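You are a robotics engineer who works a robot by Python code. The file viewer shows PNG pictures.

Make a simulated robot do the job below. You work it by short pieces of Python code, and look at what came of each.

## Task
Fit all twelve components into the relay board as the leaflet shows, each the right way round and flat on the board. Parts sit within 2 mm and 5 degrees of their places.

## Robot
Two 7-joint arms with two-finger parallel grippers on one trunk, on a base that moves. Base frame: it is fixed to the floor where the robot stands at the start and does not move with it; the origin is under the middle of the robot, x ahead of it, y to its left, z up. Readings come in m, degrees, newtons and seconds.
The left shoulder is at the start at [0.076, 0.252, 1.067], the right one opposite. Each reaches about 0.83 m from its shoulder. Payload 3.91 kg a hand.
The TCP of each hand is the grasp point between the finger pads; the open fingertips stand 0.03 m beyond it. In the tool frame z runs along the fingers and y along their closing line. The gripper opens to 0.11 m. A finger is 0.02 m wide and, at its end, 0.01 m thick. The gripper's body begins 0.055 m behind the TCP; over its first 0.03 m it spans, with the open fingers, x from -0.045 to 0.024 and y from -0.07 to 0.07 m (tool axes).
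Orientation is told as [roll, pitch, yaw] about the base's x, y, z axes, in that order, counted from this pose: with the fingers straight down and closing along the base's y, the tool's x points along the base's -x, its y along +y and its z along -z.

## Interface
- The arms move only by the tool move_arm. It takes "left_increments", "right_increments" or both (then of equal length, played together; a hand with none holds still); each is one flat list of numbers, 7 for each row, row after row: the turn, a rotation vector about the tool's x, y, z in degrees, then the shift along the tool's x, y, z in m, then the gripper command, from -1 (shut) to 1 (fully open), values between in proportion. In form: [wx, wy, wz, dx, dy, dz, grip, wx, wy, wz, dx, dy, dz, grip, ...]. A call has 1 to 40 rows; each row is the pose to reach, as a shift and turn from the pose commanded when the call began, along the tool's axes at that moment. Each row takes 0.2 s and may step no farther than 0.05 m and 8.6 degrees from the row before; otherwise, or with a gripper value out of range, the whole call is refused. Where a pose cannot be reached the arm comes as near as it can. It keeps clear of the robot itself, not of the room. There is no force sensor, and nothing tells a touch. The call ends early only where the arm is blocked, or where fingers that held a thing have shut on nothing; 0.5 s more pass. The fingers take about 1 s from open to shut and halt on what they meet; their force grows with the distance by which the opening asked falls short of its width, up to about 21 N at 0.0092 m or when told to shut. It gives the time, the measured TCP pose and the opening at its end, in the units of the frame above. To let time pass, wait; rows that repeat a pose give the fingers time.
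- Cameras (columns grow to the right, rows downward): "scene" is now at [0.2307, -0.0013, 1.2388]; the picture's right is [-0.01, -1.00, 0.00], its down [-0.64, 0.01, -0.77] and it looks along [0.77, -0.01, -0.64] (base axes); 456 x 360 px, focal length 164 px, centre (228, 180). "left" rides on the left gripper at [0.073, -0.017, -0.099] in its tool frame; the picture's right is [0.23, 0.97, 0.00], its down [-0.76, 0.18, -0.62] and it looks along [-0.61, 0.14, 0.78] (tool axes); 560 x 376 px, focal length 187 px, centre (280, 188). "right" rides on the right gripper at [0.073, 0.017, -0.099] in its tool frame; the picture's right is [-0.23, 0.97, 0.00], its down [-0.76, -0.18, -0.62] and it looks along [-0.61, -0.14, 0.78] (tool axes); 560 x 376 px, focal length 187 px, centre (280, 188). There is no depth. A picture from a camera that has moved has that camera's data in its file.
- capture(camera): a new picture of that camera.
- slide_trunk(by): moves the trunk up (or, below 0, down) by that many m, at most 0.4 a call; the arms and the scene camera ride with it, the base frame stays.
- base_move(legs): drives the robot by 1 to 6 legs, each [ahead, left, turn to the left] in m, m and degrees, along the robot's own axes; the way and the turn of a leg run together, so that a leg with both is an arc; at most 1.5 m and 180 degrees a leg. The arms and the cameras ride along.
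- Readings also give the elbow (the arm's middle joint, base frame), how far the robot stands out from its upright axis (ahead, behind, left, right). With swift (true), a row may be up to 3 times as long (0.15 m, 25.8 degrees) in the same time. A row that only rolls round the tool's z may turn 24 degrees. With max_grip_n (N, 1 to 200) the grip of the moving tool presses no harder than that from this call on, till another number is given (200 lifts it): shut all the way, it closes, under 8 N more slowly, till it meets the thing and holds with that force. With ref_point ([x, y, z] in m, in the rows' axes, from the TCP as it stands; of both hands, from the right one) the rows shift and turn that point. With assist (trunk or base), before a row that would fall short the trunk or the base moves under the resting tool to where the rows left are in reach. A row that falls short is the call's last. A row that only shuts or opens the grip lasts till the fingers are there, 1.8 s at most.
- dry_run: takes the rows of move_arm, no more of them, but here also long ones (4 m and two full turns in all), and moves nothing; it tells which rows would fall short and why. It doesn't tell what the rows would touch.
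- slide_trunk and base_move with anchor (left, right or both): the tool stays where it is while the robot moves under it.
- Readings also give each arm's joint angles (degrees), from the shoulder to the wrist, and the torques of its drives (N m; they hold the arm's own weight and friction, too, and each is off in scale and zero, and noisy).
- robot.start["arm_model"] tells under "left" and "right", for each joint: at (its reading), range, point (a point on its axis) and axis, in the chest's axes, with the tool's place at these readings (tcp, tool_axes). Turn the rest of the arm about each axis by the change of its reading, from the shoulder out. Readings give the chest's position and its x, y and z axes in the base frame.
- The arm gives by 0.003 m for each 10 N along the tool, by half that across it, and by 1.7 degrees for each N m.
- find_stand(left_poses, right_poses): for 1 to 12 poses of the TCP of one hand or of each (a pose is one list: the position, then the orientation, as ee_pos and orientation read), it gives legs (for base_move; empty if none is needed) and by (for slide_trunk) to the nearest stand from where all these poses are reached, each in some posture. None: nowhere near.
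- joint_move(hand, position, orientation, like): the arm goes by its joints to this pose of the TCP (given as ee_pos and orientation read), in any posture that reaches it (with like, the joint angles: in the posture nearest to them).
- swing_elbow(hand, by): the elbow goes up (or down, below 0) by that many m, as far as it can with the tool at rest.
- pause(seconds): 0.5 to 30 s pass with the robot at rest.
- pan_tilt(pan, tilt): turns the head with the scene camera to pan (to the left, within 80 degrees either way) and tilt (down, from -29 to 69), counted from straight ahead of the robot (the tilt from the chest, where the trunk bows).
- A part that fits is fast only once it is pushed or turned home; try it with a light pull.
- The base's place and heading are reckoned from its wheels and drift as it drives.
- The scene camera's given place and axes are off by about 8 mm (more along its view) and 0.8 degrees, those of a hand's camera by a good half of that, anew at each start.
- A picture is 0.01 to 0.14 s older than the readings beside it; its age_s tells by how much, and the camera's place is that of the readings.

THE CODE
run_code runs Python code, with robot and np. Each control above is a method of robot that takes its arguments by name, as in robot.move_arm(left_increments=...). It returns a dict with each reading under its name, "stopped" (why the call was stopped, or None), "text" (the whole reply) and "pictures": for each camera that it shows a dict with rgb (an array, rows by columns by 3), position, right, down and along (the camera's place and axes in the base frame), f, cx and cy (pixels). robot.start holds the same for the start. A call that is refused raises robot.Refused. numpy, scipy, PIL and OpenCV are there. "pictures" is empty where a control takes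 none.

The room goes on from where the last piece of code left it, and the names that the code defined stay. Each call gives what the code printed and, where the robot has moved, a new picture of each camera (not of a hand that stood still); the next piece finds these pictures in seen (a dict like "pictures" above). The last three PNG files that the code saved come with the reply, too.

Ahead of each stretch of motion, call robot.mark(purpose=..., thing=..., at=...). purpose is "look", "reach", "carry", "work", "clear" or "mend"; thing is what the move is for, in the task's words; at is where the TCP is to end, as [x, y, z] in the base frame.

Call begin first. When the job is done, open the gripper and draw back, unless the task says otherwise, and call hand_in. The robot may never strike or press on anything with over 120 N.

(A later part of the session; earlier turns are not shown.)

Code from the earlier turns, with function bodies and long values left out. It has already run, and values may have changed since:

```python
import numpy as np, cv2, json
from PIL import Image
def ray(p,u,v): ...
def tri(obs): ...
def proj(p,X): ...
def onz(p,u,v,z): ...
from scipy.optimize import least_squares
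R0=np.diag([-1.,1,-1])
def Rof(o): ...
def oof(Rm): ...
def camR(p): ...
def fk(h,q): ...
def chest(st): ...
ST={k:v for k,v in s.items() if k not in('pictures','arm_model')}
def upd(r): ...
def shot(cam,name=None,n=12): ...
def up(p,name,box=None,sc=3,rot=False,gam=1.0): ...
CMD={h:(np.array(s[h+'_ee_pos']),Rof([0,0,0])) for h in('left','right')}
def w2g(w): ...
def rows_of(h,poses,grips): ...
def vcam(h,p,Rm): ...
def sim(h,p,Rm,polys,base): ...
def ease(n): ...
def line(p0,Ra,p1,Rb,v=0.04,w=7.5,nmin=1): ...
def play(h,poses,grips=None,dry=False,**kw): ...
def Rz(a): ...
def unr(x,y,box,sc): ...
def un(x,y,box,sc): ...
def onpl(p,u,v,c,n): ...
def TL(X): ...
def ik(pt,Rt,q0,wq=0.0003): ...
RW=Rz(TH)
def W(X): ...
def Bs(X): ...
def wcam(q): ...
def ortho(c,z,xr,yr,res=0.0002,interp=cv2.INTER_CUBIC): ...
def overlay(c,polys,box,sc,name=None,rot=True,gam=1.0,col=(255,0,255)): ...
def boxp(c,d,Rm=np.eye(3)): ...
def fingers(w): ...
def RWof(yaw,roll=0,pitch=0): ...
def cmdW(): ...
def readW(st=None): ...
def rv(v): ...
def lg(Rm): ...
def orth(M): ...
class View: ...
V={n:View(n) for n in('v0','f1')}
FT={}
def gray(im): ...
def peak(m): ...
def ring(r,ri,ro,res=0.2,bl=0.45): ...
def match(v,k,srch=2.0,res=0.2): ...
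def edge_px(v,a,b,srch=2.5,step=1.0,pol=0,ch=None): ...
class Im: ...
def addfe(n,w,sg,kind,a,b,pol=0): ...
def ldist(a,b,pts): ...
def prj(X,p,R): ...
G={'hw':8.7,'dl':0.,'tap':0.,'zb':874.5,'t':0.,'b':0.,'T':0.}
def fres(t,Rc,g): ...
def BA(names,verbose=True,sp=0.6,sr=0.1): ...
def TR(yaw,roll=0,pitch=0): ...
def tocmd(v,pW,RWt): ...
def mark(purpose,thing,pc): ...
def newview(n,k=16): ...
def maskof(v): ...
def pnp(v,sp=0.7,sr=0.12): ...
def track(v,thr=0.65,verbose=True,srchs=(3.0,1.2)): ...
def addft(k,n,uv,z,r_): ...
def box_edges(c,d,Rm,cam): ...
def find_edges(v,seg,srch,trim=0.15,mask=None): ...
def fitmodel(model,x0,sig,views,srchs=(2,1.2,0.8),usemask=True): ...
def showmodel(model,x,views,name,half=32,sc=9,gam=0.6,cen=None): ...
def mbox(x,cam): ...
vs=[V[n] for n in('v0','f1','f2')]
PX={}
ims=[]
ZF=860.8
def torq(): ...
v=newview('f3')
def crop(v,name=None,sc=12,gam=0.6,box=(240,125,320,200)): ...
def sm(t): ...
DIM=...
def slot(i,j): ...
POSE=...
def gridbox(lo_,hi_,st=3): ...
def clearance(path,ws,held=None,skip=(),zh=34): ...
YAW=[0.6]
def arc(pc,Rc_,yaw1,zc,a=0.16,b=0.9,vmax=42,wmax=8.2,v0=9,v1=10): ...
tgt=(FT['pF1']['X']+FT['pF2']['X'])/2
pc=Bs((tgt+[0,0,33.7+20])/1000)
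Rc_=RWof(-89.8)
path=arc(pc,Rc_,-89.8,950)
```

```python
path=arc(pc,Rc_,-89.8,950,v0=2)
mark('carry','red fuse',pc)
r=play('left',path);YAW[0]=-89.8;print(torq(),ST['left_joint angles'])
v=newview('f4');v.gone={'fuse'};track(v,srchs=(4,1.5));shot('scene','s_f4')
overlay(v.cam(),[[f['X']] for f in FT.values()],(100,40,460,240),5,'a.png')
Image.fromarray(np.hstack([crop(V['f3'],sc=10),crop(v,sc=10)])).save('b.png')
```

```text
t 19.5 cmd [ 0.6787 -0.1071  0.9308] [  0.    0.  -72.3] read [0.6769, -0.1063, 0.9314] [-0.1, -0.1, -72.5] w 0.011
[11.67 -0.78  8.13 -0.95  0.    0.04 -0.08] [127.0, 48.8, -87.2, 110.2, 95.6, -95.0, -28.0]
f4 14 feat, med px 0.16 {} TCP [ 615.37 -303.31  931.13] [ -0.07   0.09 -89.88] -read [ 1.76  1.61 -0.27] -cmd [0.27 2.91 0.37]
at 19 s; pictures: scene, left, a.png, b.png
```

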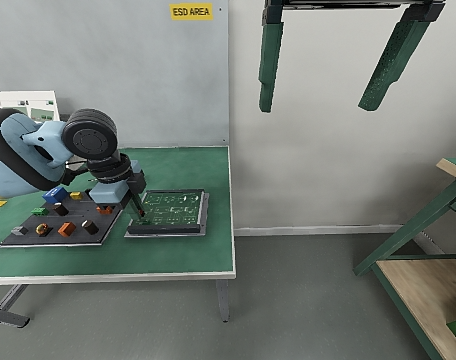

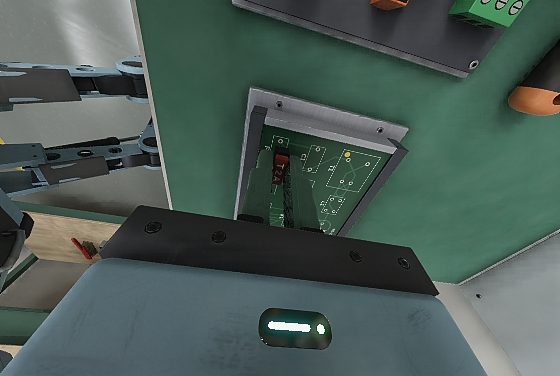

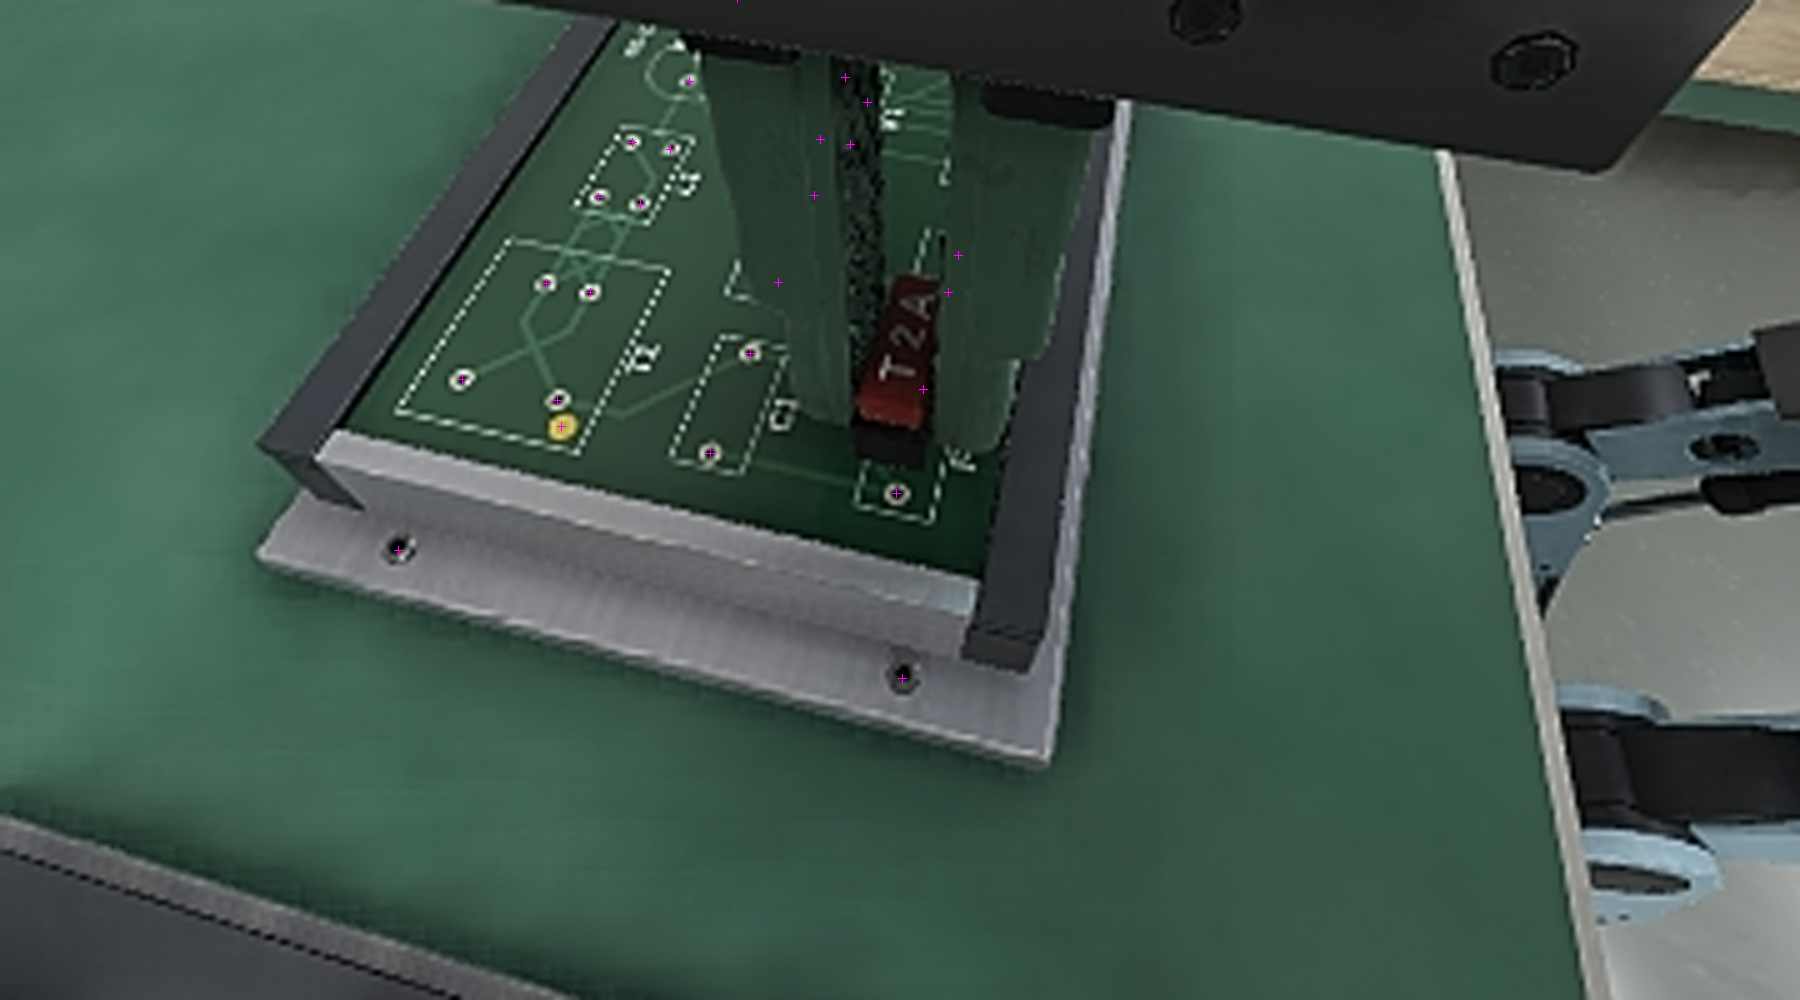

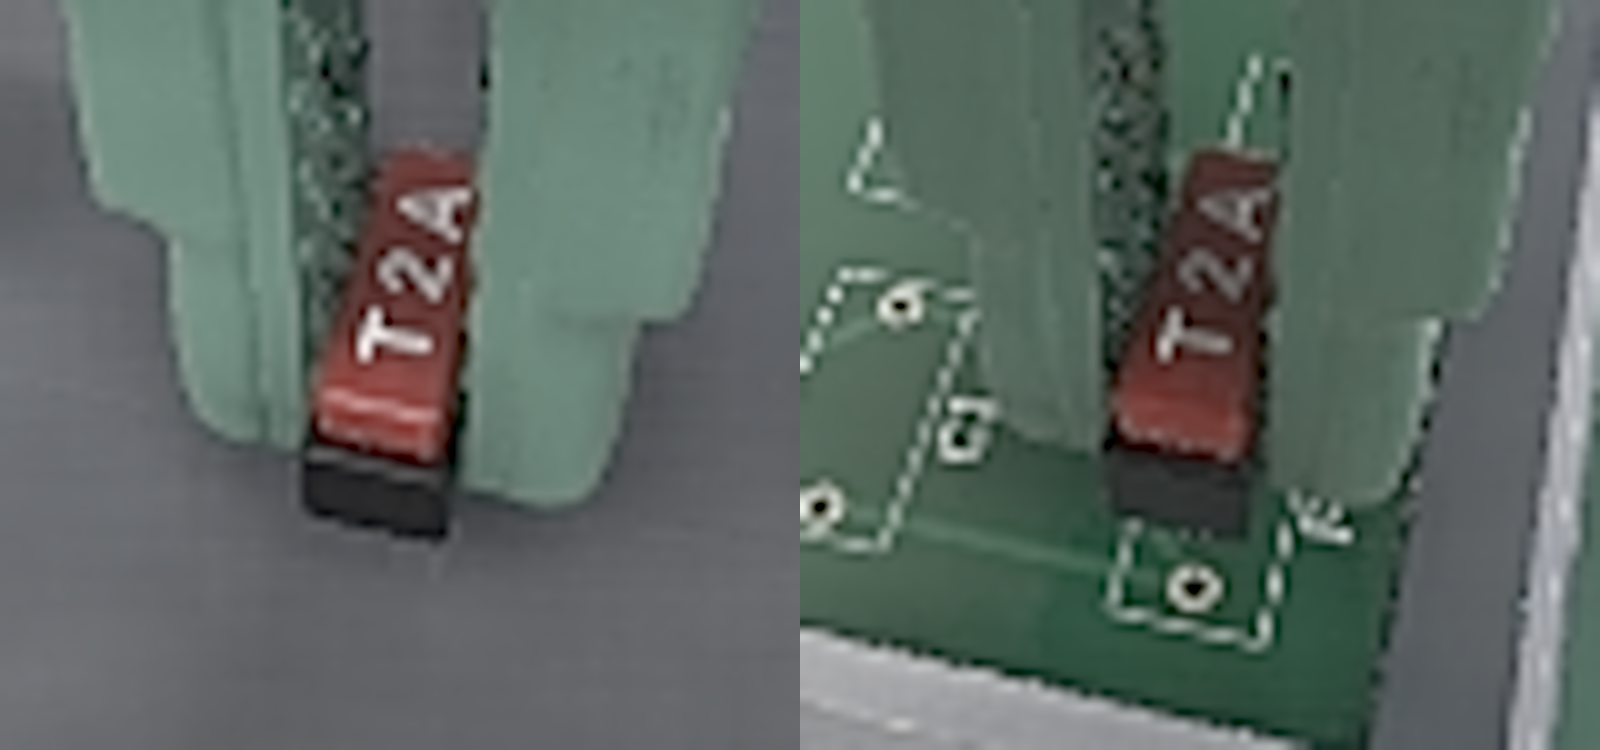

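```python
b5=(100,40,460,240);v=V['f4'];v.lobs=[]
for g,ax,a,b in(('T',1,(1442,170),(1590,990)),('b',0,(360,434),(965,577)),('b',0,(280,568),(1030,765))):
    A_,B_,sd,fr=edge_px(v,unr(*a,b5,5),unr(*b,b5,5),srch=1.5);v.lobs.append((g,ax,A_,B_));print(sd,fr)
V['f3'].lobs=[]
BA(list(V))
def mrail(x,cam): return box_edges(np.array([x[0],x[1]-x[5]/2,x[2]+x[6]/2]),x[4:7],Rz(x[3]),cam)
ims=[]
for x0,ns in(([597,-278,856,.2,10,180,23],('f4','f1','v0')),([724,-277,856,.2,10,180,23],('f4','f1','f2'))):
    vs=[V[n] for n in ns];x,sd=fitmodel(mrail,x0,[2,2,2,.1,2,.1,2],vs,srchs=(2.5,1.5,1.0));print(x.round(2),sd.round(2),'top',x[2]+x[6])
    row=[]
    for v in vs:
        c=np.clip(v.pr([x[0],x[1]-5,872]).astype(int),35,[525,341]);row.append(overlay(v.cam(),[s_ for s_,vis in mrail(x,v.p) if vis],(c[0]-35,c[1]-35,c[0]+35,c[1]+35),8,gam=.7,col=(0,255,255)))
    ims.append(np.hstack(row))
Image.fromarray(np.vstack(ims)).save('a.png')
```

```text
0.07816435955815398 1.0
0.08912710761520402 1.0
0.22380878379523034 0.9743589743589743
HE t [  77.92  -17.16 -100.7 ] [0.32 0.3  0.39] rot [-0.016 -0.469 -0.375] [0.082 0.094 0.102]
{'hw': (9.61, 0.14), 'dl': (0.09, 0.13), 'tap': (0.08, 0.32), 'zb': (876.77, 0.97), 't': (0.19, 0.11), 'b': (0.13, 0.13), 'T': (0.15, 0.18)} finger rms 0.7
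v0 44 px rms 0.06 tcp-read [-0.09  0.01  0.03] [-0.03 -0.04  0.02] tcp-cmd [-0.09  0.01  0.03] cam-given [ 5.67 -1.03 -1.98]
f1 36 px rms 0.05 tcp-read [ 0.19 -0.69  0.4 ] [-0.03  0.    0.09] tcp-cmd [-0.1 -0.1  0.9] cam-given [ 6.65 -1.67 -2.49]
f2 22 px rms 0.06 tcp-read [-0.86 -0.62 -0.78] [ 0.   -0.04 -0.09] tcp-cmd [-0.32 -0.07  0.09] cam-given [ 5.53 -1.63 -1.96]
f3 20 px rms 0.05 tcp-read [-0.14  0.85  0.55] [ 0.01  0.04 -0.09] tcp-cmd [-0.85  0.18  0.83] cam-given [ 5.32 -1.49 -3.22]
f4 14 px rms 0.08 tcp-read [ 0.9   0.46 -0.21] [ 0.02 -0.02  0.01] tcp-cmd [-0.6   1.75  0.44] cam-given [ 4.69  0.22 -1.61]
[ 597.27 -277.75  856.15    0.19    8.82  180.     22.62] [0.19 0.2  0.37 0.1  0.28 0.1  0.2 ] top 878.7695828017166
[ 723.64 -277.63  855.71    0.37   11.35  180.     23.3 ] [0.1  0.09 0.13 0.04 0.06 0.1  0.09] top 879.0096481714694
at 19 s; pictures: a.png
```

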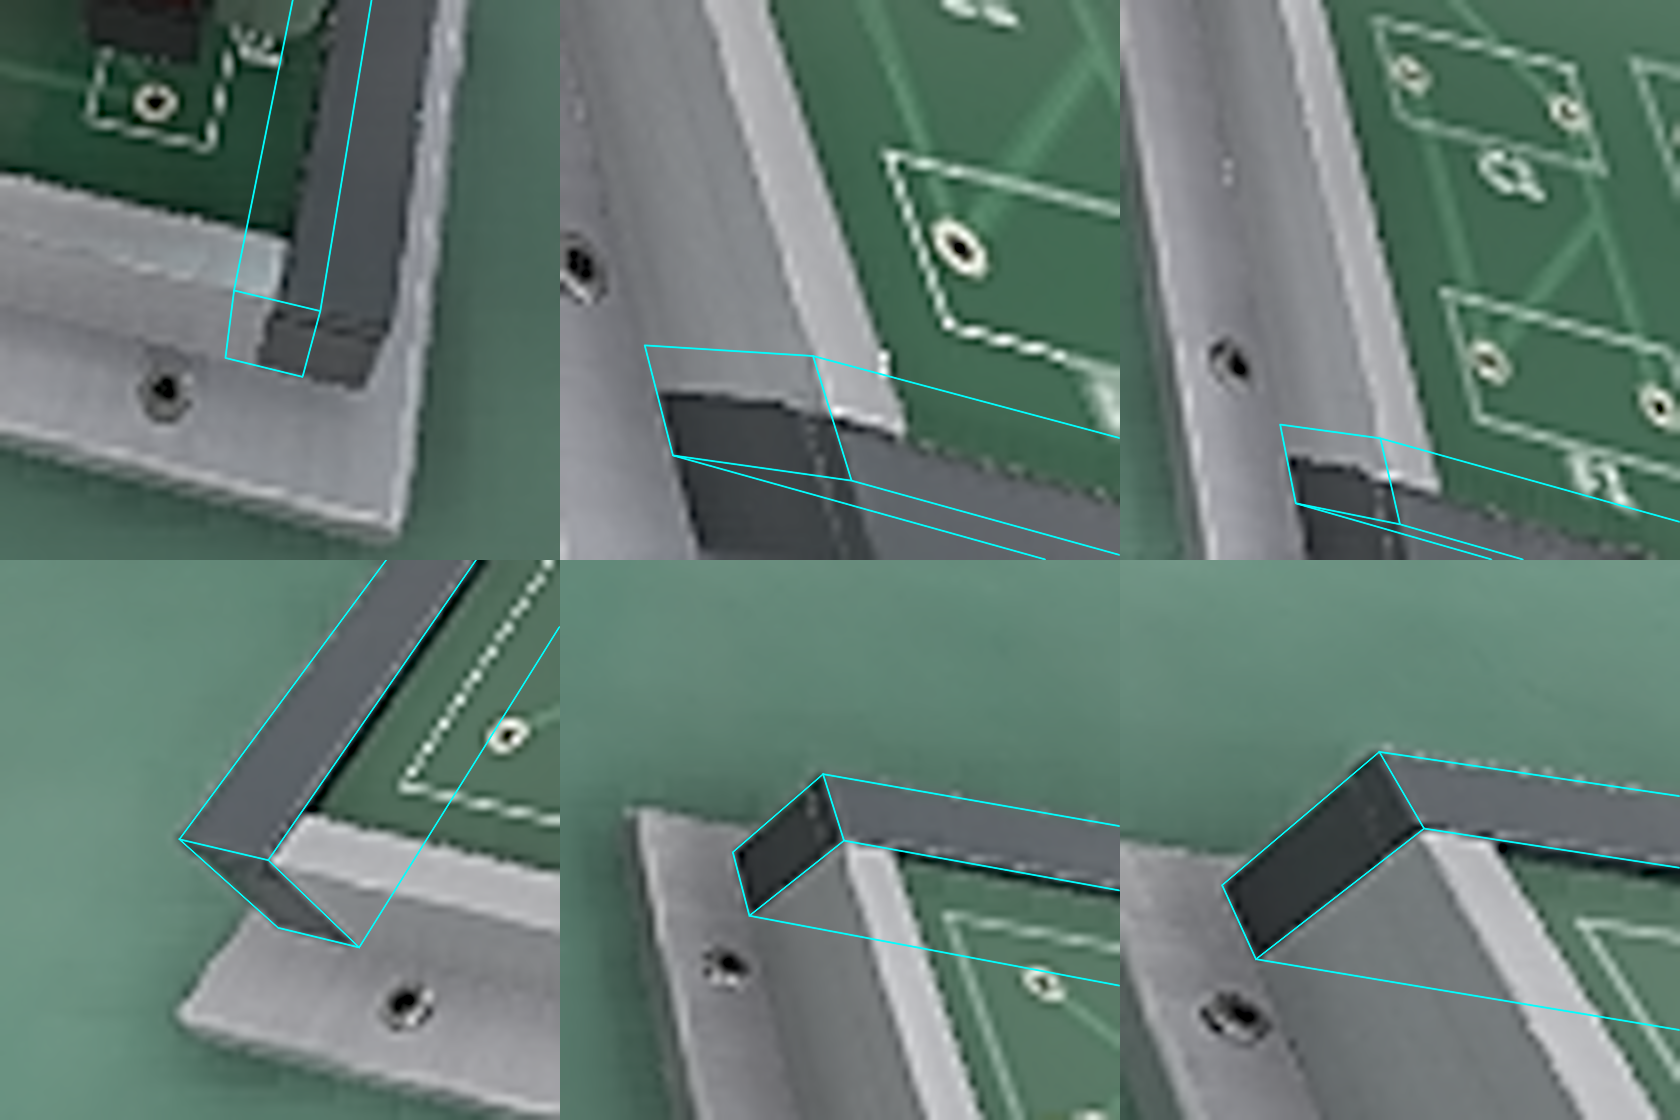

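```python
IJ={'gy':(0,0),'ch':(0,1),'oa':(0,2),'cb':(0,3),'ga':(1,0),'ca':(1,1),'fuse':(1,2),'ob':(1,3),'bl':(2,0),'ye':(2,1),'hs':(2,2),'gb':(2,3)}
GR=np.array([656.25,-88.4,61.8,0.2]);DONE=[]
def slot(i,j,g=None):
    g=GR if g is None else g
    return np.array([g[0],g[1],ZF])+Rz(g[3])@np.array([(i-1)*g[2],(1.5-j)*g[2],0])
def refit_tray(names=('v0','f1','f2','f3')):
    global GR,ZF
    vs=[V[n] for n in names];sds={}
    for nm in PX: PX[nm],sds[nm]=fitmodel(mbox,PX[nm],[2,2,1,2,2,2,2],vs,srchs=(1.2,1.0))
    ZF=np.average([PX[k][2] for k in PX],weights=[sds[k][2]**-2 for k in PX])
    o=least_squares(lambda g:np.concatenate([(slot(*IJ[k],g)-PX[k][:3])[:2] for k in PX]),GR);GR=o.x
    print('grid',GR,'ZF',ZF)
    for k in PX: print(k,PX[k].round(2),'off in part axes',((PX[k][:3]-slot(*IJ[k]))@Rz(PX[k][3])).round(2))
refit_tray();ZB=G['zb']
print('fuse text - slot',FT['fuse']['X']-slot(1,2))
for a,ks in(('gy',('gy1','gy2')),('ga',('ga1','ga2','ga3')),('gb',('gb2',))): print(a,np.mean([FT[k]['X'] for k in ks],0)-slot(*IJ[a]))
print(match(V['f3'],'fuse'))
p,R_=V['f3'].tcp();print('in tool',(slot(1,2)-p)@R_)
def plan(v,z,xr,yr,res=0.1,gam=0.7,pts=(),polys=()):
    im=up(ortho(v.cam(),z,xr,yr,res),None,sc=1,gam=gam)
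    f=lambda X:np.stack([(yr[1]-np.asarray(X)[...,1])/res,(xr[1]-np.asarray(X)[...,0])/res],-1)
    for X in pts: cv2.drawMarker(im,tuple(int(round(x)) for x in f(X)),(255,0,255),cv2.MARKER_CROSS,11,1)
    for pl in polys: cv2.polylines(im,[(f(pl)*16).astype(np.int32)],True,(0,255,255),1,cv2.LINE_AA,4)
    return im
tgt=(FT['pF1']['X']+FT['pF2']['X'])/2
Image.fromarray(np.hstack([plan(V[n],ZB,(600,665),(-330,-282),0.08,pts=[f['X'] for f in FT.values()],polys=boxp(tgt,[14,28.5,0])[:1]) for n in('v0','f1','f4')])).save('a.png')
def mfuse(x,cam): return box_edges(np.array([x[0],x[1],x[2]+x[6]/2]),x[4:7],Rz(x[3]),cam)+box_edges(np.array([x[0],x[1],x[2]+x[6]+x[9]/2]),x[7:10],Rz(x[3]),cam)
x0=np.r_[slot(1,2),0.2,26.5,11.8,10,24,10,6.5]
showmodel(mfuse,x0,[V[n] for n in('v0','f1','f2','f3')],'b.png',half=22,sc=10);
```

```text
grid [656.3809 -88.9336  62.125    0.1834] ZF 860.3317172782214
ob [ 656.63 -181.84  860.18   89.84   28.19   12.92   24.09] off in part axes [ 0.28  0.05 -0.15]
ga [656.     3.93 862.06 -90.    30.29  13.62  16.48] off in part axes [ 0.32 -0.08  1.73]
bl [718.56   4.71 859.64  -0.3   40.81  33.96  30.71] off in part axes [ 0.35  0.26 -0.69]
oa [ 593.94 -120.27  859.41 -179.86   28.09   12.81   25.23] off in part axes [ 0.42  0.07 -0.92]
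gy [594.02   3.86 859.97  90.69  20.06  13.69  18.51] off in part axes [-0.19 -0.05 -0.36]
gb [ 718.94 -181.87  860.12    0.07   30.62   13.7    17.97] off in part axes [ 0.13  0.05 -0.21]
fuse text - slot [-0.2048 -0.0408 16.5422]
gy [-0.7609  0.1538 18.4008]
ga [ 1.3031  0.1504 18.4553]
gb [ 0.4458  0.9786 18.1348]
(array([278.4658, 172.7403]), np.float32(0.8898088), array([-0.0065,  0.2932,  0.    ]))
in tool [-0.8165 -0.0644 33.7213]
at 19 s; pictures: a.png, b.png
```

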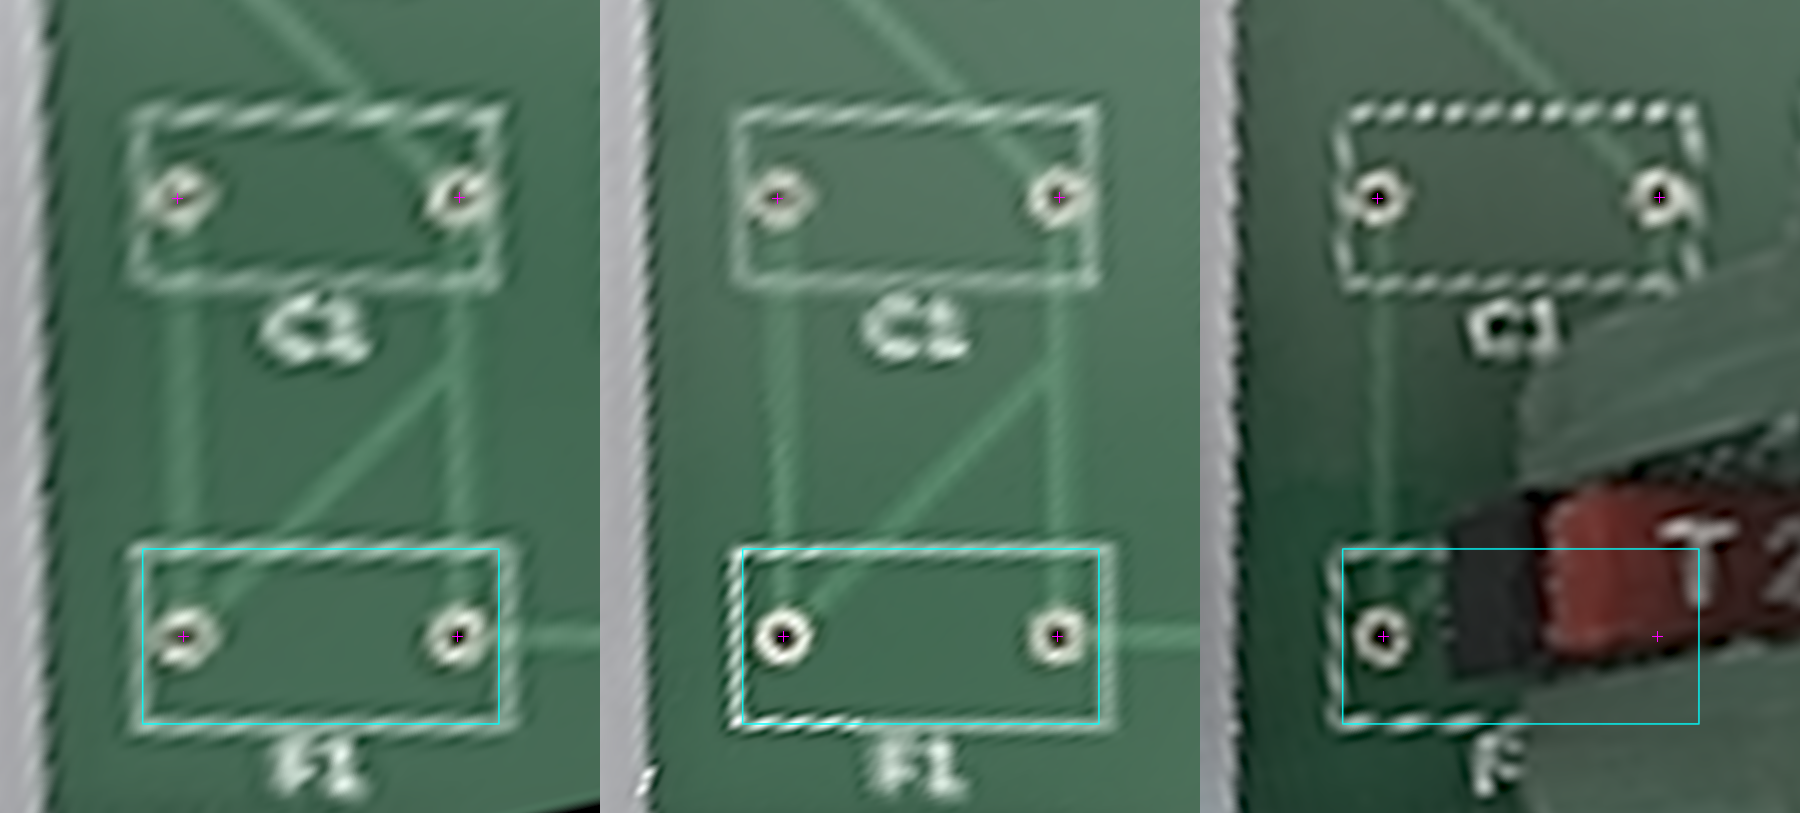

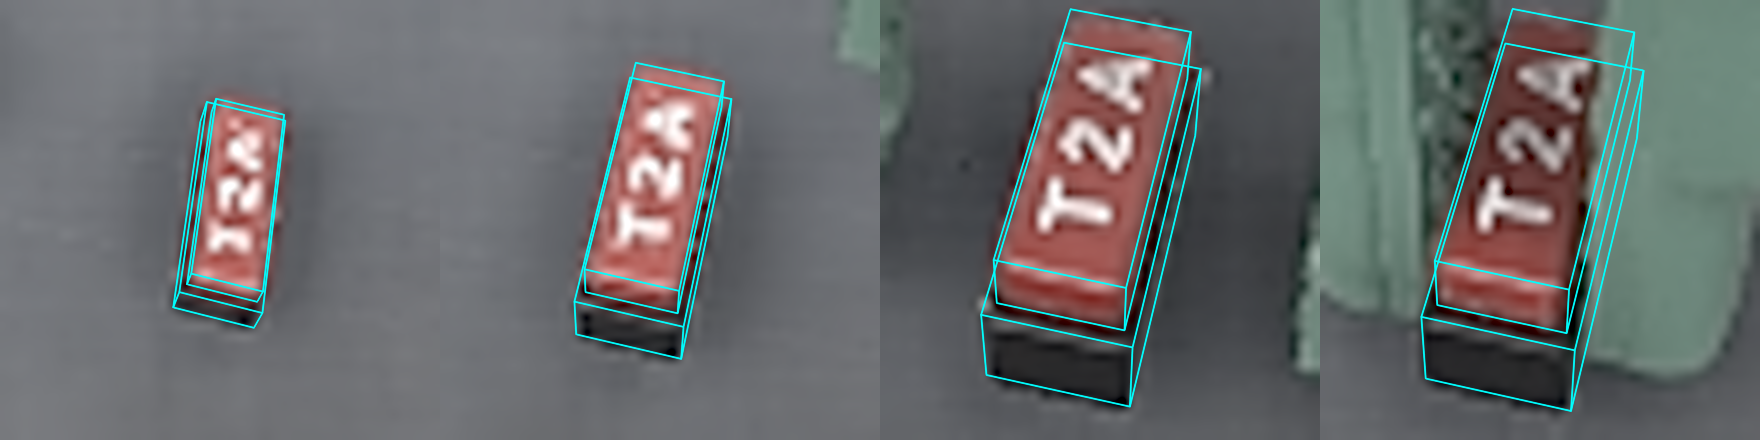

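```python
HOLD={}
def sethold(name,v,X,yaw=None):
    p,R_=v.tcp();HOLD.update(name=name,t=(np.asarray(X)-p)@R_,dyaw=0.0 if yaw is None else yaw-oof(R_)[2]);print('hold',HOLD)
def ppose(v):
    p,R_=v.tcp();o=oof(R_);return p+R_@HOLD['t'],o+[0,0,HOLD['dyaw']]
def perr(v,tgt):
    X,o=ppose(v);print(v.name,'part - place',(X-tgt).round(2),'tilt',o[:2].round(2),'yaw err',round(o[2]-YB,2));return X-tgt,o
def showhold(v,name='a.png',sc=12,box=(235,125,325,205),extra=()):
    X,o=ppose(v);p,R_=v.tcp();Rp=R_@R0@Rz(HOLD['dyaw']);d=np.array(DIM[HOLD['name']],float)
    segs=[s_ for s_,vis in box_edges(X+Rp@[0,0,d[2]/2],d,Rp,v.p) if vis]+[[f['X']] for k,f in FT.items() if k in v.obs]+list(extra)
    a=overlay(v.cam(),segs,box,sc*3//4,gam=.65,col=(0,255,255));b=up(v.img,None,box,sc*3//4,True,.65)
    Image.fromarray(np.hstack([a,b])).save(name)
YB=-90+0.22
sethold('fuse',V['f3'],slot(1,2)+[-0.05,0.2,0]);DIM['fuse']=(26.5,11.8,16.5)
v=V['f4'];e,o=perr(v,tgt)
pc=CMD['left'][0]+Bs(np.array([0,0,7.5])-e)/1000
mark('carry','red fuse',pc)
r=play('left',line(*CMD['left'],pc,CMD['left'][1],v=0.006));print(torq())
v=newview('f5');v.gone={'fuse','pF1','pF2'};track(v);perr(v,tgt);showhold(v)
```

```text
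hold {'name': 'fuse', 't': array([-0.7672,  0.1358, 33.7205]), 'dyaw': 0.0}
f4 part - place [ 0.47  2.35 20.71] tilt [-0.08 -0.08] yaw err -0.21
t 20.5 cmd [ 0.679  -0.1095  0.9175] [  0.    0.  -72.3] read [0.677, -0.1101, 0.9175] [0.0, -0.2, -72.4] w 0.011
[11.66 -1.26  7.86 -0.53 -0.05  0.04 -0.08]
f5 13 feat, med px 0.21 {} TCP [ 614.48 -307.23  917.69] [  0.04  -0.15 -89.83] -read [1.92 1.35 0.19] -cmd [-0.15  1.34  0.15]
f5 part - place [ 0.52 -0.45  7.21] tilt [ 0.04 -0.15] yaw err -0.05
at 21 s; pictures: scene, left, a.png
```

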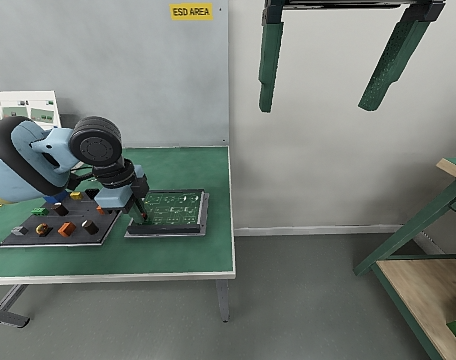

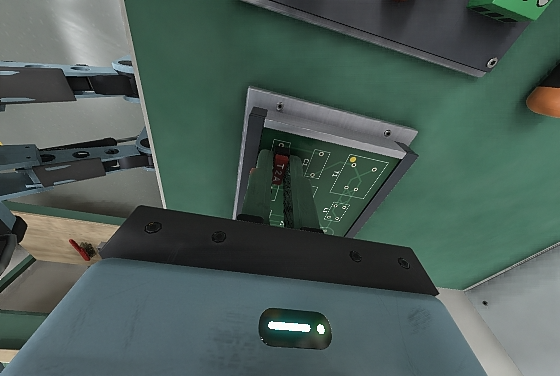

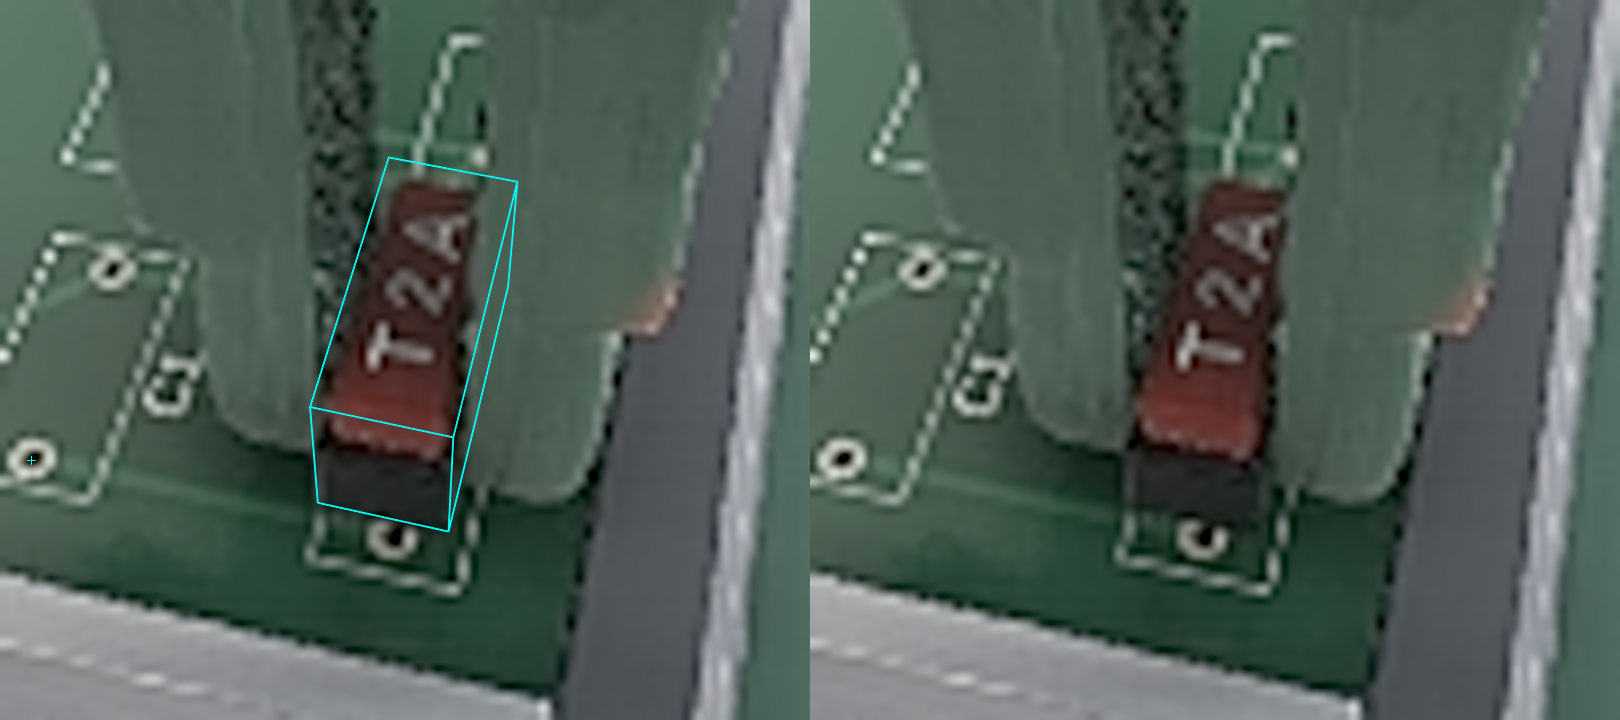

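```python
BA(list(V));refit_tray();ZB=G['zb'];tgt=(FT['pF1']['X']+FT['pF2']['X'])/2
sethold('fuse',V['f3'],slot(1,2)+[-0.05,0.2,0]);ims=[]
for n in('f4','f5'):
    v=V[n];perr(v,tgt);X,o=ppose(v);ld=[[X+Rz(o[2])@[-11,0,-z]] for z in(0,4,6,8)]
    ims.append(np.vstack([overlay(v.cam(),ld+[[FT['pF1']['X']]],(268,133,296,155),25,gam=.55),up(v.img,None,(268,133,296,155),25,True,.55)]))
Image.fromarray(np.hstack(ims)).save('a.png')
for k in V['f5'].obs: print(k,[(v.obs[k]-v.pr(FT[k]['X'])).round(2).tolist() if k in v.obs else '-' for v in (V['f4'],V['f5'])])
```

```text
HE t [  78.09  -17.02 -100.98] [0.31 0.28 0.38] rot [ 0.005 -0.447 -0.3  ] [0.074 0.089 0.094]
{'hw': (9.67, 0.14), 'dl': (0.18, 0.12), 'tap': (-0.01, 0.32), 'zb': (876.5, 0.89), 't': (0.09, 0.1), 'b': (0.04, 0.12), 'T': (0.06, 0.17)} finger rms 0.76
v0 44 px rms 0.07 tcp-read [-0.17  0.03  0.16] [-0.04 -0.05  0.  ] tcp-cmd [-0.17  0.03  0.16] cam-given [ 5.94 -0.83 -2.38]
f1 36 px rms 0.05 tcp-read [ 0.02 -0.8   0.38] [-0.03 -0.    0.07] tcp-cmd [-0.28 -0.21  0.88] cam-given [ 7.01 -1.62 -2.73]
f2 22 px rms 0.05 tcp-read [-1.05 -0.77 -0.95] [ 0.01 -0.03 -0.11] tcp-cmd [-0.51 -0.22 -0.07] cam-given [ 5.89 -1.63 -2.08]
f3 20 px rms 0.05 tcp-read [-0.33  0.7   0.38] [ 0.02  0.05 -0.11] tcp-cmd [-1.04  0.03  0.65] cam-given [ 5.67 -1.49 -3.33]
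f4 14 px rms 0.09 tcp-read [ 0.27 -0.02 -0.17] [ 0.   -0.   -0.02] tcp-cmd [-1.22  1.27  0.48] cam-given [ 4.41 -0.2  -1.91]
f5 13 px rms 0.11 tcp-read [1.25 0.87 0.2 ] [ 0.03 -0.03  0.05] tcp-cmd [-0.82  0.85  0.15] cam-given [ 4.77 -0.38 -0.95]
grid [656.2146 -89.015   62.2512   0.1057] ZF 860.1370062397874
ob [ 656.36 -182.13  859.9    89.72   28.28   12.95   24.16] off in part axes [ 0.26  0.03 -0.24]
ga [655.96   4.05 862.12 -90.08  30.33  13.66  16.26] off in part axes [ 0.32 -0.08  1.98]
bl [718.6    4.7  859.43  -0.39  40.83  34.01  30.81] off in part axes [ 0.31  0.22 -0.71]
oa [ 593.57 -120.26  858.96 -180.01   28.22   12.84   25.47] off in part axes [ 0.45  0.01 -1.18]
gy [593.86   4.06 859.79  90.6   20.09  13.72  18.58] off in part axes [-0.19 -0.07 -0.34]
gb [ 718.82 -182.25  859.74   -0.01   30.63   13.72   18.05] off in part axes [ 0.18  0.03 -0.4 ]
hold {'name': 'fuse', 't': array([-0.7522,  0.1322, 33.7428]), 'dyaw': 0.0}
f4 part - place [ 0.41  2.45 20.99] tilt [-0.1 -0.1] yaw err -0.24
f5 part - place [ 0.43 -0.35  7.46] tilt [ 0.03 -0.17] yaw err -0.07
sBR [[0.03, 0.08], [-0.01, -0.05]]
pT1 [[0.03, -0.03], [-0.07, 0.16]]
pT3 [[0.02, 0.01], [0.09, -0.03]]
pT4 [[0.05, 0.01], [0.0, -0.05]]
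pY1 [[0.05, -0.09], [-0.07, 0.17]]
ydot [[-0.03, -0.0], [-0.03, -0.01]]
fx1 [[0.12, -0.08], [-0.13, 0.14]]
fx2 [[-0.25, 0.13], [0.06, -0.22]]
pT2 [[-0.06, 0.06], [-0.07, -0.06]]
pL1 [[-0.14, -0.09], [-0.13, 0.13]]
pL2 [[-0.03, 0.22], [0.17, -0.16]]
pL3 [[0.08, -0.09], [-0.02, -0.09]]
pL4 ['-', [0.01, 0.15]]
at 21 s; pictures: a.png
```

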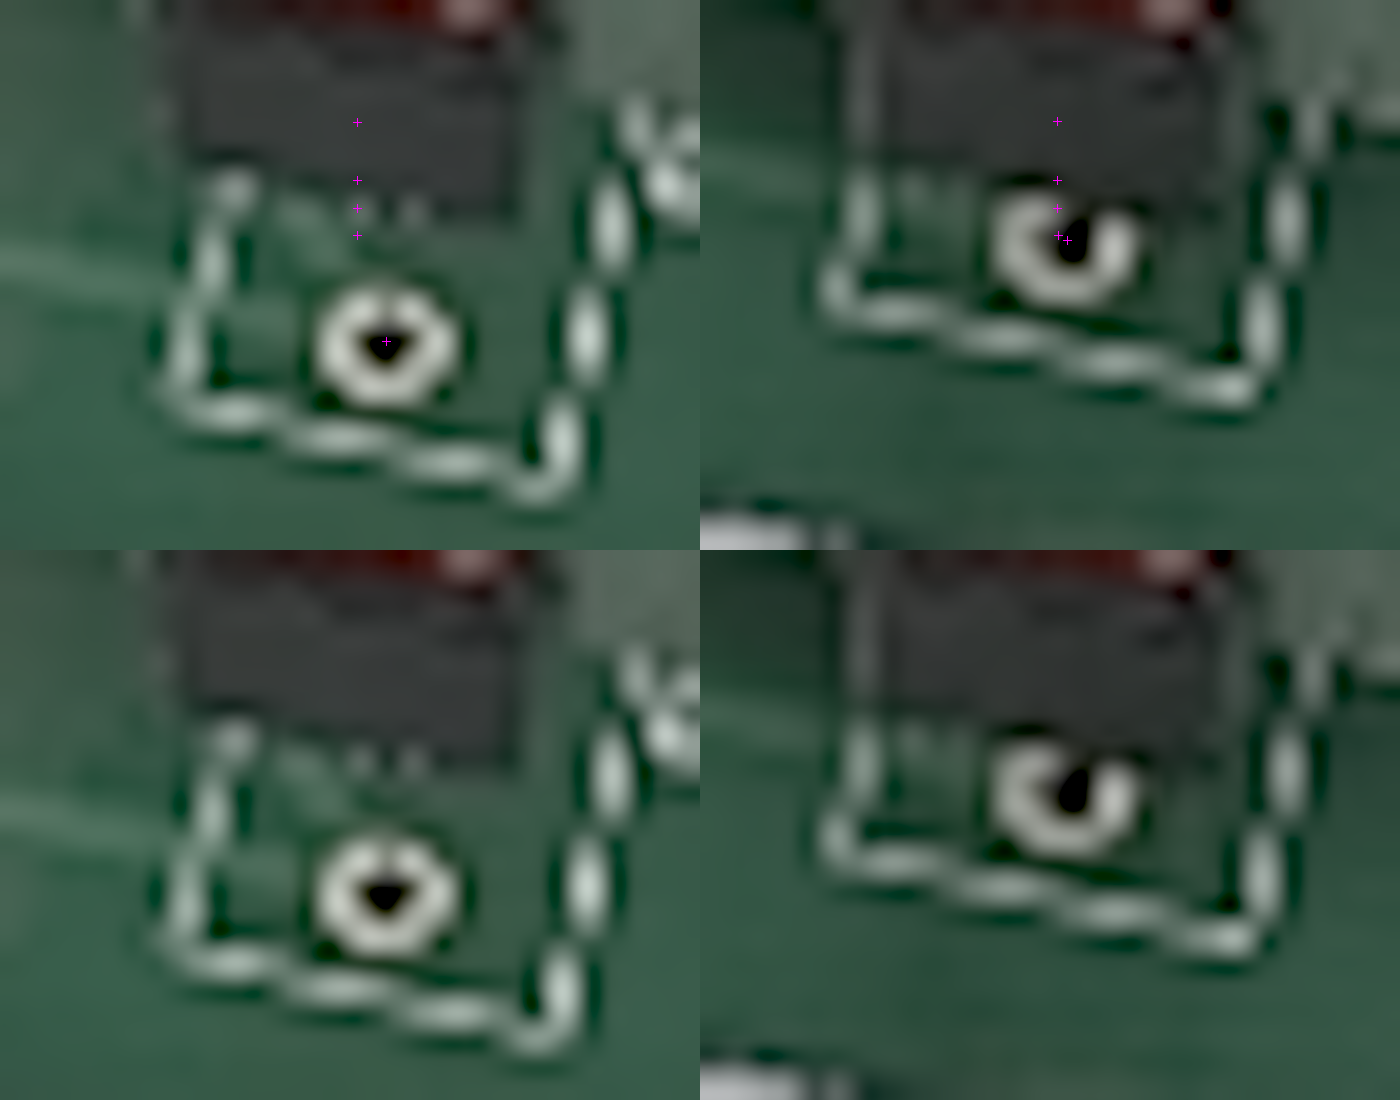

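```python
def step(ds,grips=None,**kw):
    p0,Rc_=CMD['left'];r=play('left',[(p0+Bs(np.array(d,float))/1000,Rc_) for d in ds],grips,**kw);print('torque',torq());return r
mark('work','red fuse',CMD['left'][0]+Bs([-0.0002,0.00035,-0.0075]))
step([[-0.2,0.35,-1],[-0.2,0.35,-2],[-0.2,0.35,-3.6]])
v=newview('f6');v.gone={'fuse','pF1','pF2'};track(v);perr(v,tgt);showhold(v)
```

```text
t 21.5 cmd [ 0.6787 -0.1092  0.9139] [  0.    0.  -72.3] read [0.6782, -0.1092, 0.9143] [0.0, -0.2, -72.4] w 0.011
torque [11.74 -0.52  7.99 -0.53 -0.02  0.02 -0.12]
f6 13 feat, med px 0.17 {} TCP [ 613.79 -307.52  913.72] [  0.03  -0.16 -89.96] -read [-0.19  0.56 -0.58] -cmd [-0.64  0.7  -0.22]
f6 part - place [ 0.4  -0.16  3.48] tilt [ 0.03 -0.16] yaw err -0.18
at 22 s; pictures: scene, left, a.png
```

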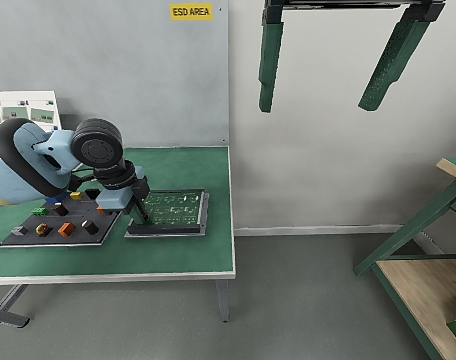

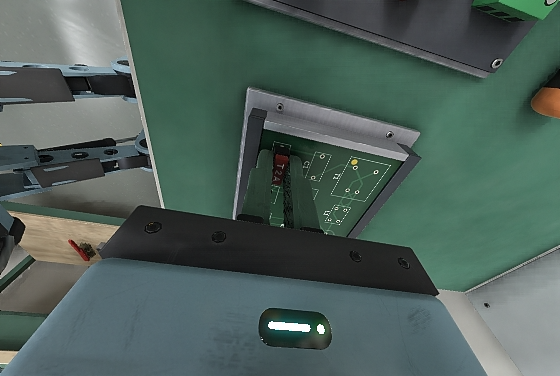

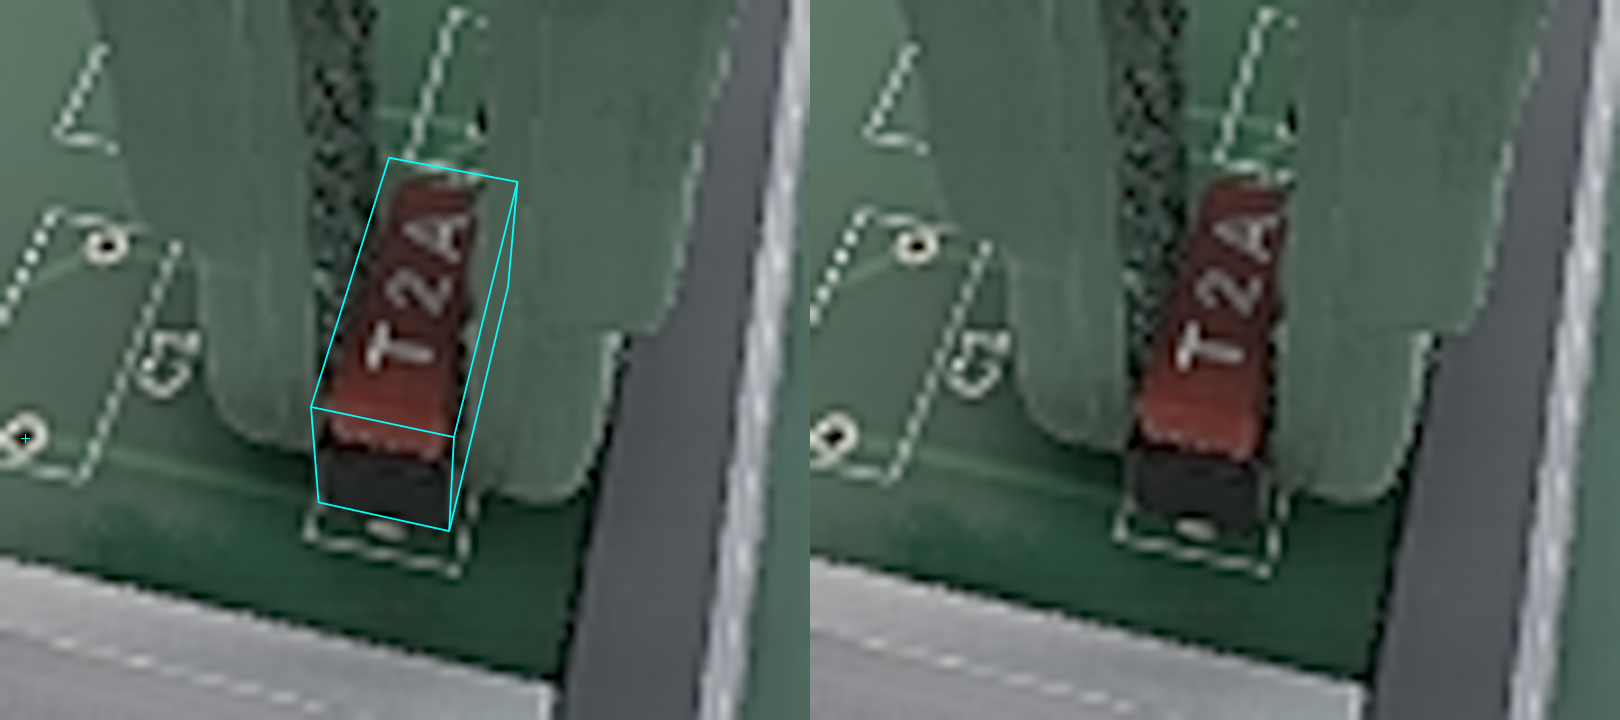

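```python
T0=torq()
step([[0,0,-2.5],[0,0,-5],[0,0,-7]])
v=newview('f7');v.gone={'fuse','pF1','pF2'};track(v);perr(v,tgt);showhold(v)
def force(T0,T1=None):
    T1=torq() if T1 is None else T1;q_=np.array(ST['left_joint angles']);cp,cR=chest(ST)
    J=np.stack([RW.T@cR@(fk('left',q_+np.eye(7)[i]*.01)[0]-fk('left',q_)[0])/np.radians(.01) for i in range(7)])
    return np.linalg.lstsq(J,T1-T0,rcond=None)[0].round(1)
print('force',force(T0))
```

```text
t 22.3 cmd [ 0.6787 -0.1092  0.9069] [  0.    0.  -72.3] read [0.6782, -0.1095, 0.9118] [0.1, 0.0, -72.3] w 0.011
torque [ 9.58 -2.09  5.53 -0.57  0.08  0.07 -0.1 ]
f7 12 feat, med px 0.24 {} TCP [ 613.86 -307.94  910.79] [  0.16   0.04 -89.86] -read [-0.03  0.44 -1.01] -cmd [-0.57  0.28  3.84]
f7 part - place [ 0.55 -0.46  0.54] tilt [0.16 0.04] yaw err -0.08
force [ 1.2 -2.7 -6.9]
at 22 s; pictures: scene, a.png
```

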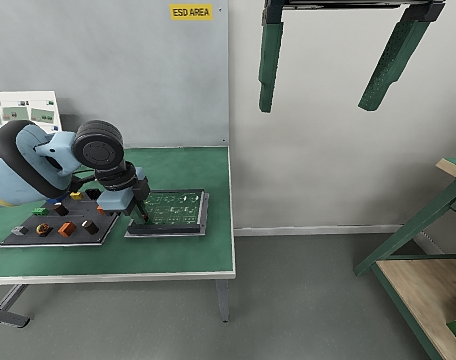

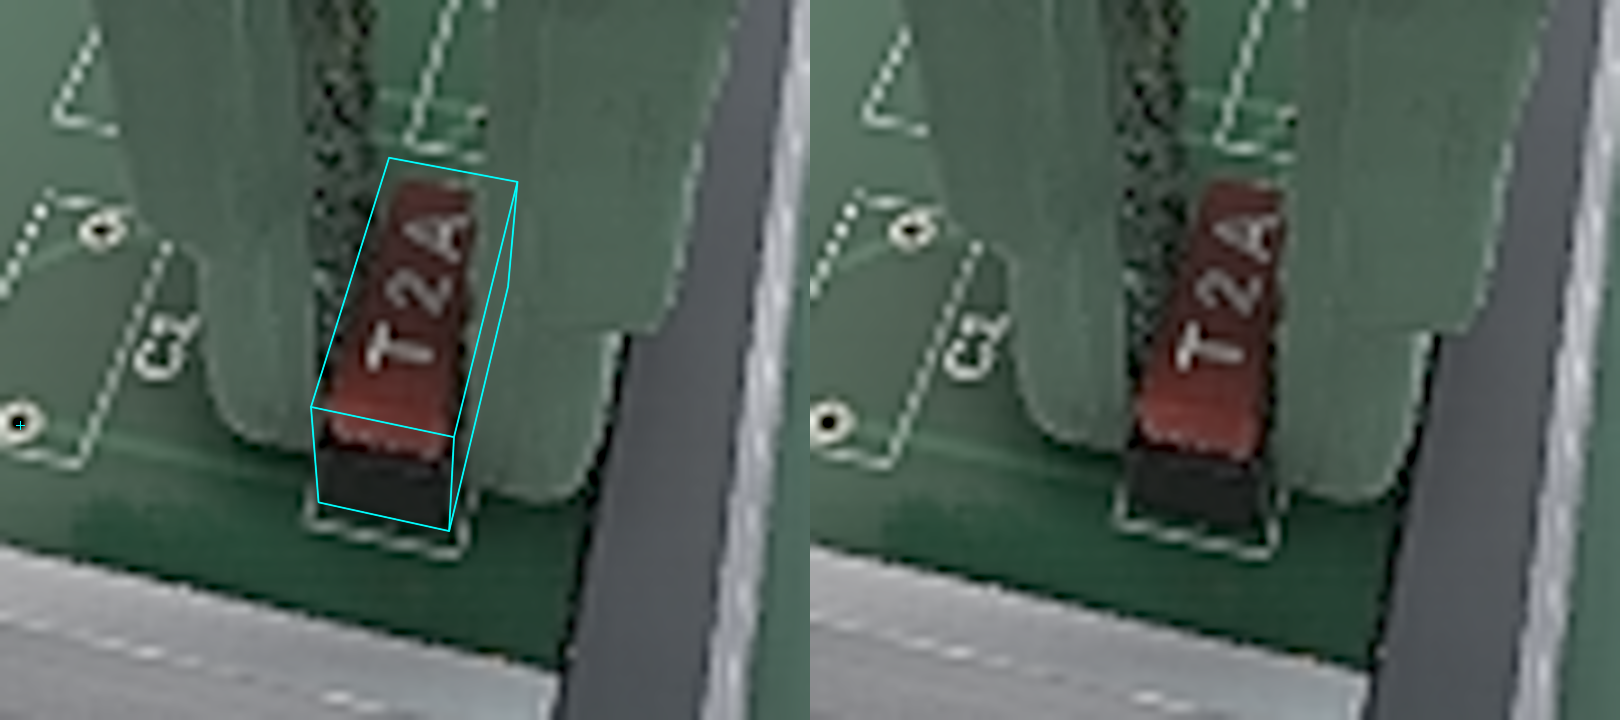

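```python
step([[0,0,3],[0,0,5.3]])
v=newview('f8');v.gone={'fuse','pF1','pF2'};track(v);perr(v,tgt);showhold(v);print('force',force(T0))
```

```text
t 22.8 cmd [ 0.6787 -0.1092  0.9122] [  0.    0.  -72.3] read [0.6767, -0.1074, 0.913] [-0.1, -0.1, -72.3] w 0.011
torque [11.69 -0.47  8.22 -0.69  0.06 -0.1  -0.16]
f8 13 feat, med px 0.18 {} TCP [ 613.84 -306.79  911.17] [ -0.06  -0.13 -90.02] -read [ 0.76 -0.87 -1.83] -cmd [-0.59  1.43 -1.07]
f8 part - place [0.4  0.59 0.93] tilt [-0.06 -0.13] yaw err -0.24
force [0.1 0.2 0.2]
at 23 s; pictures: scene, a.png
```

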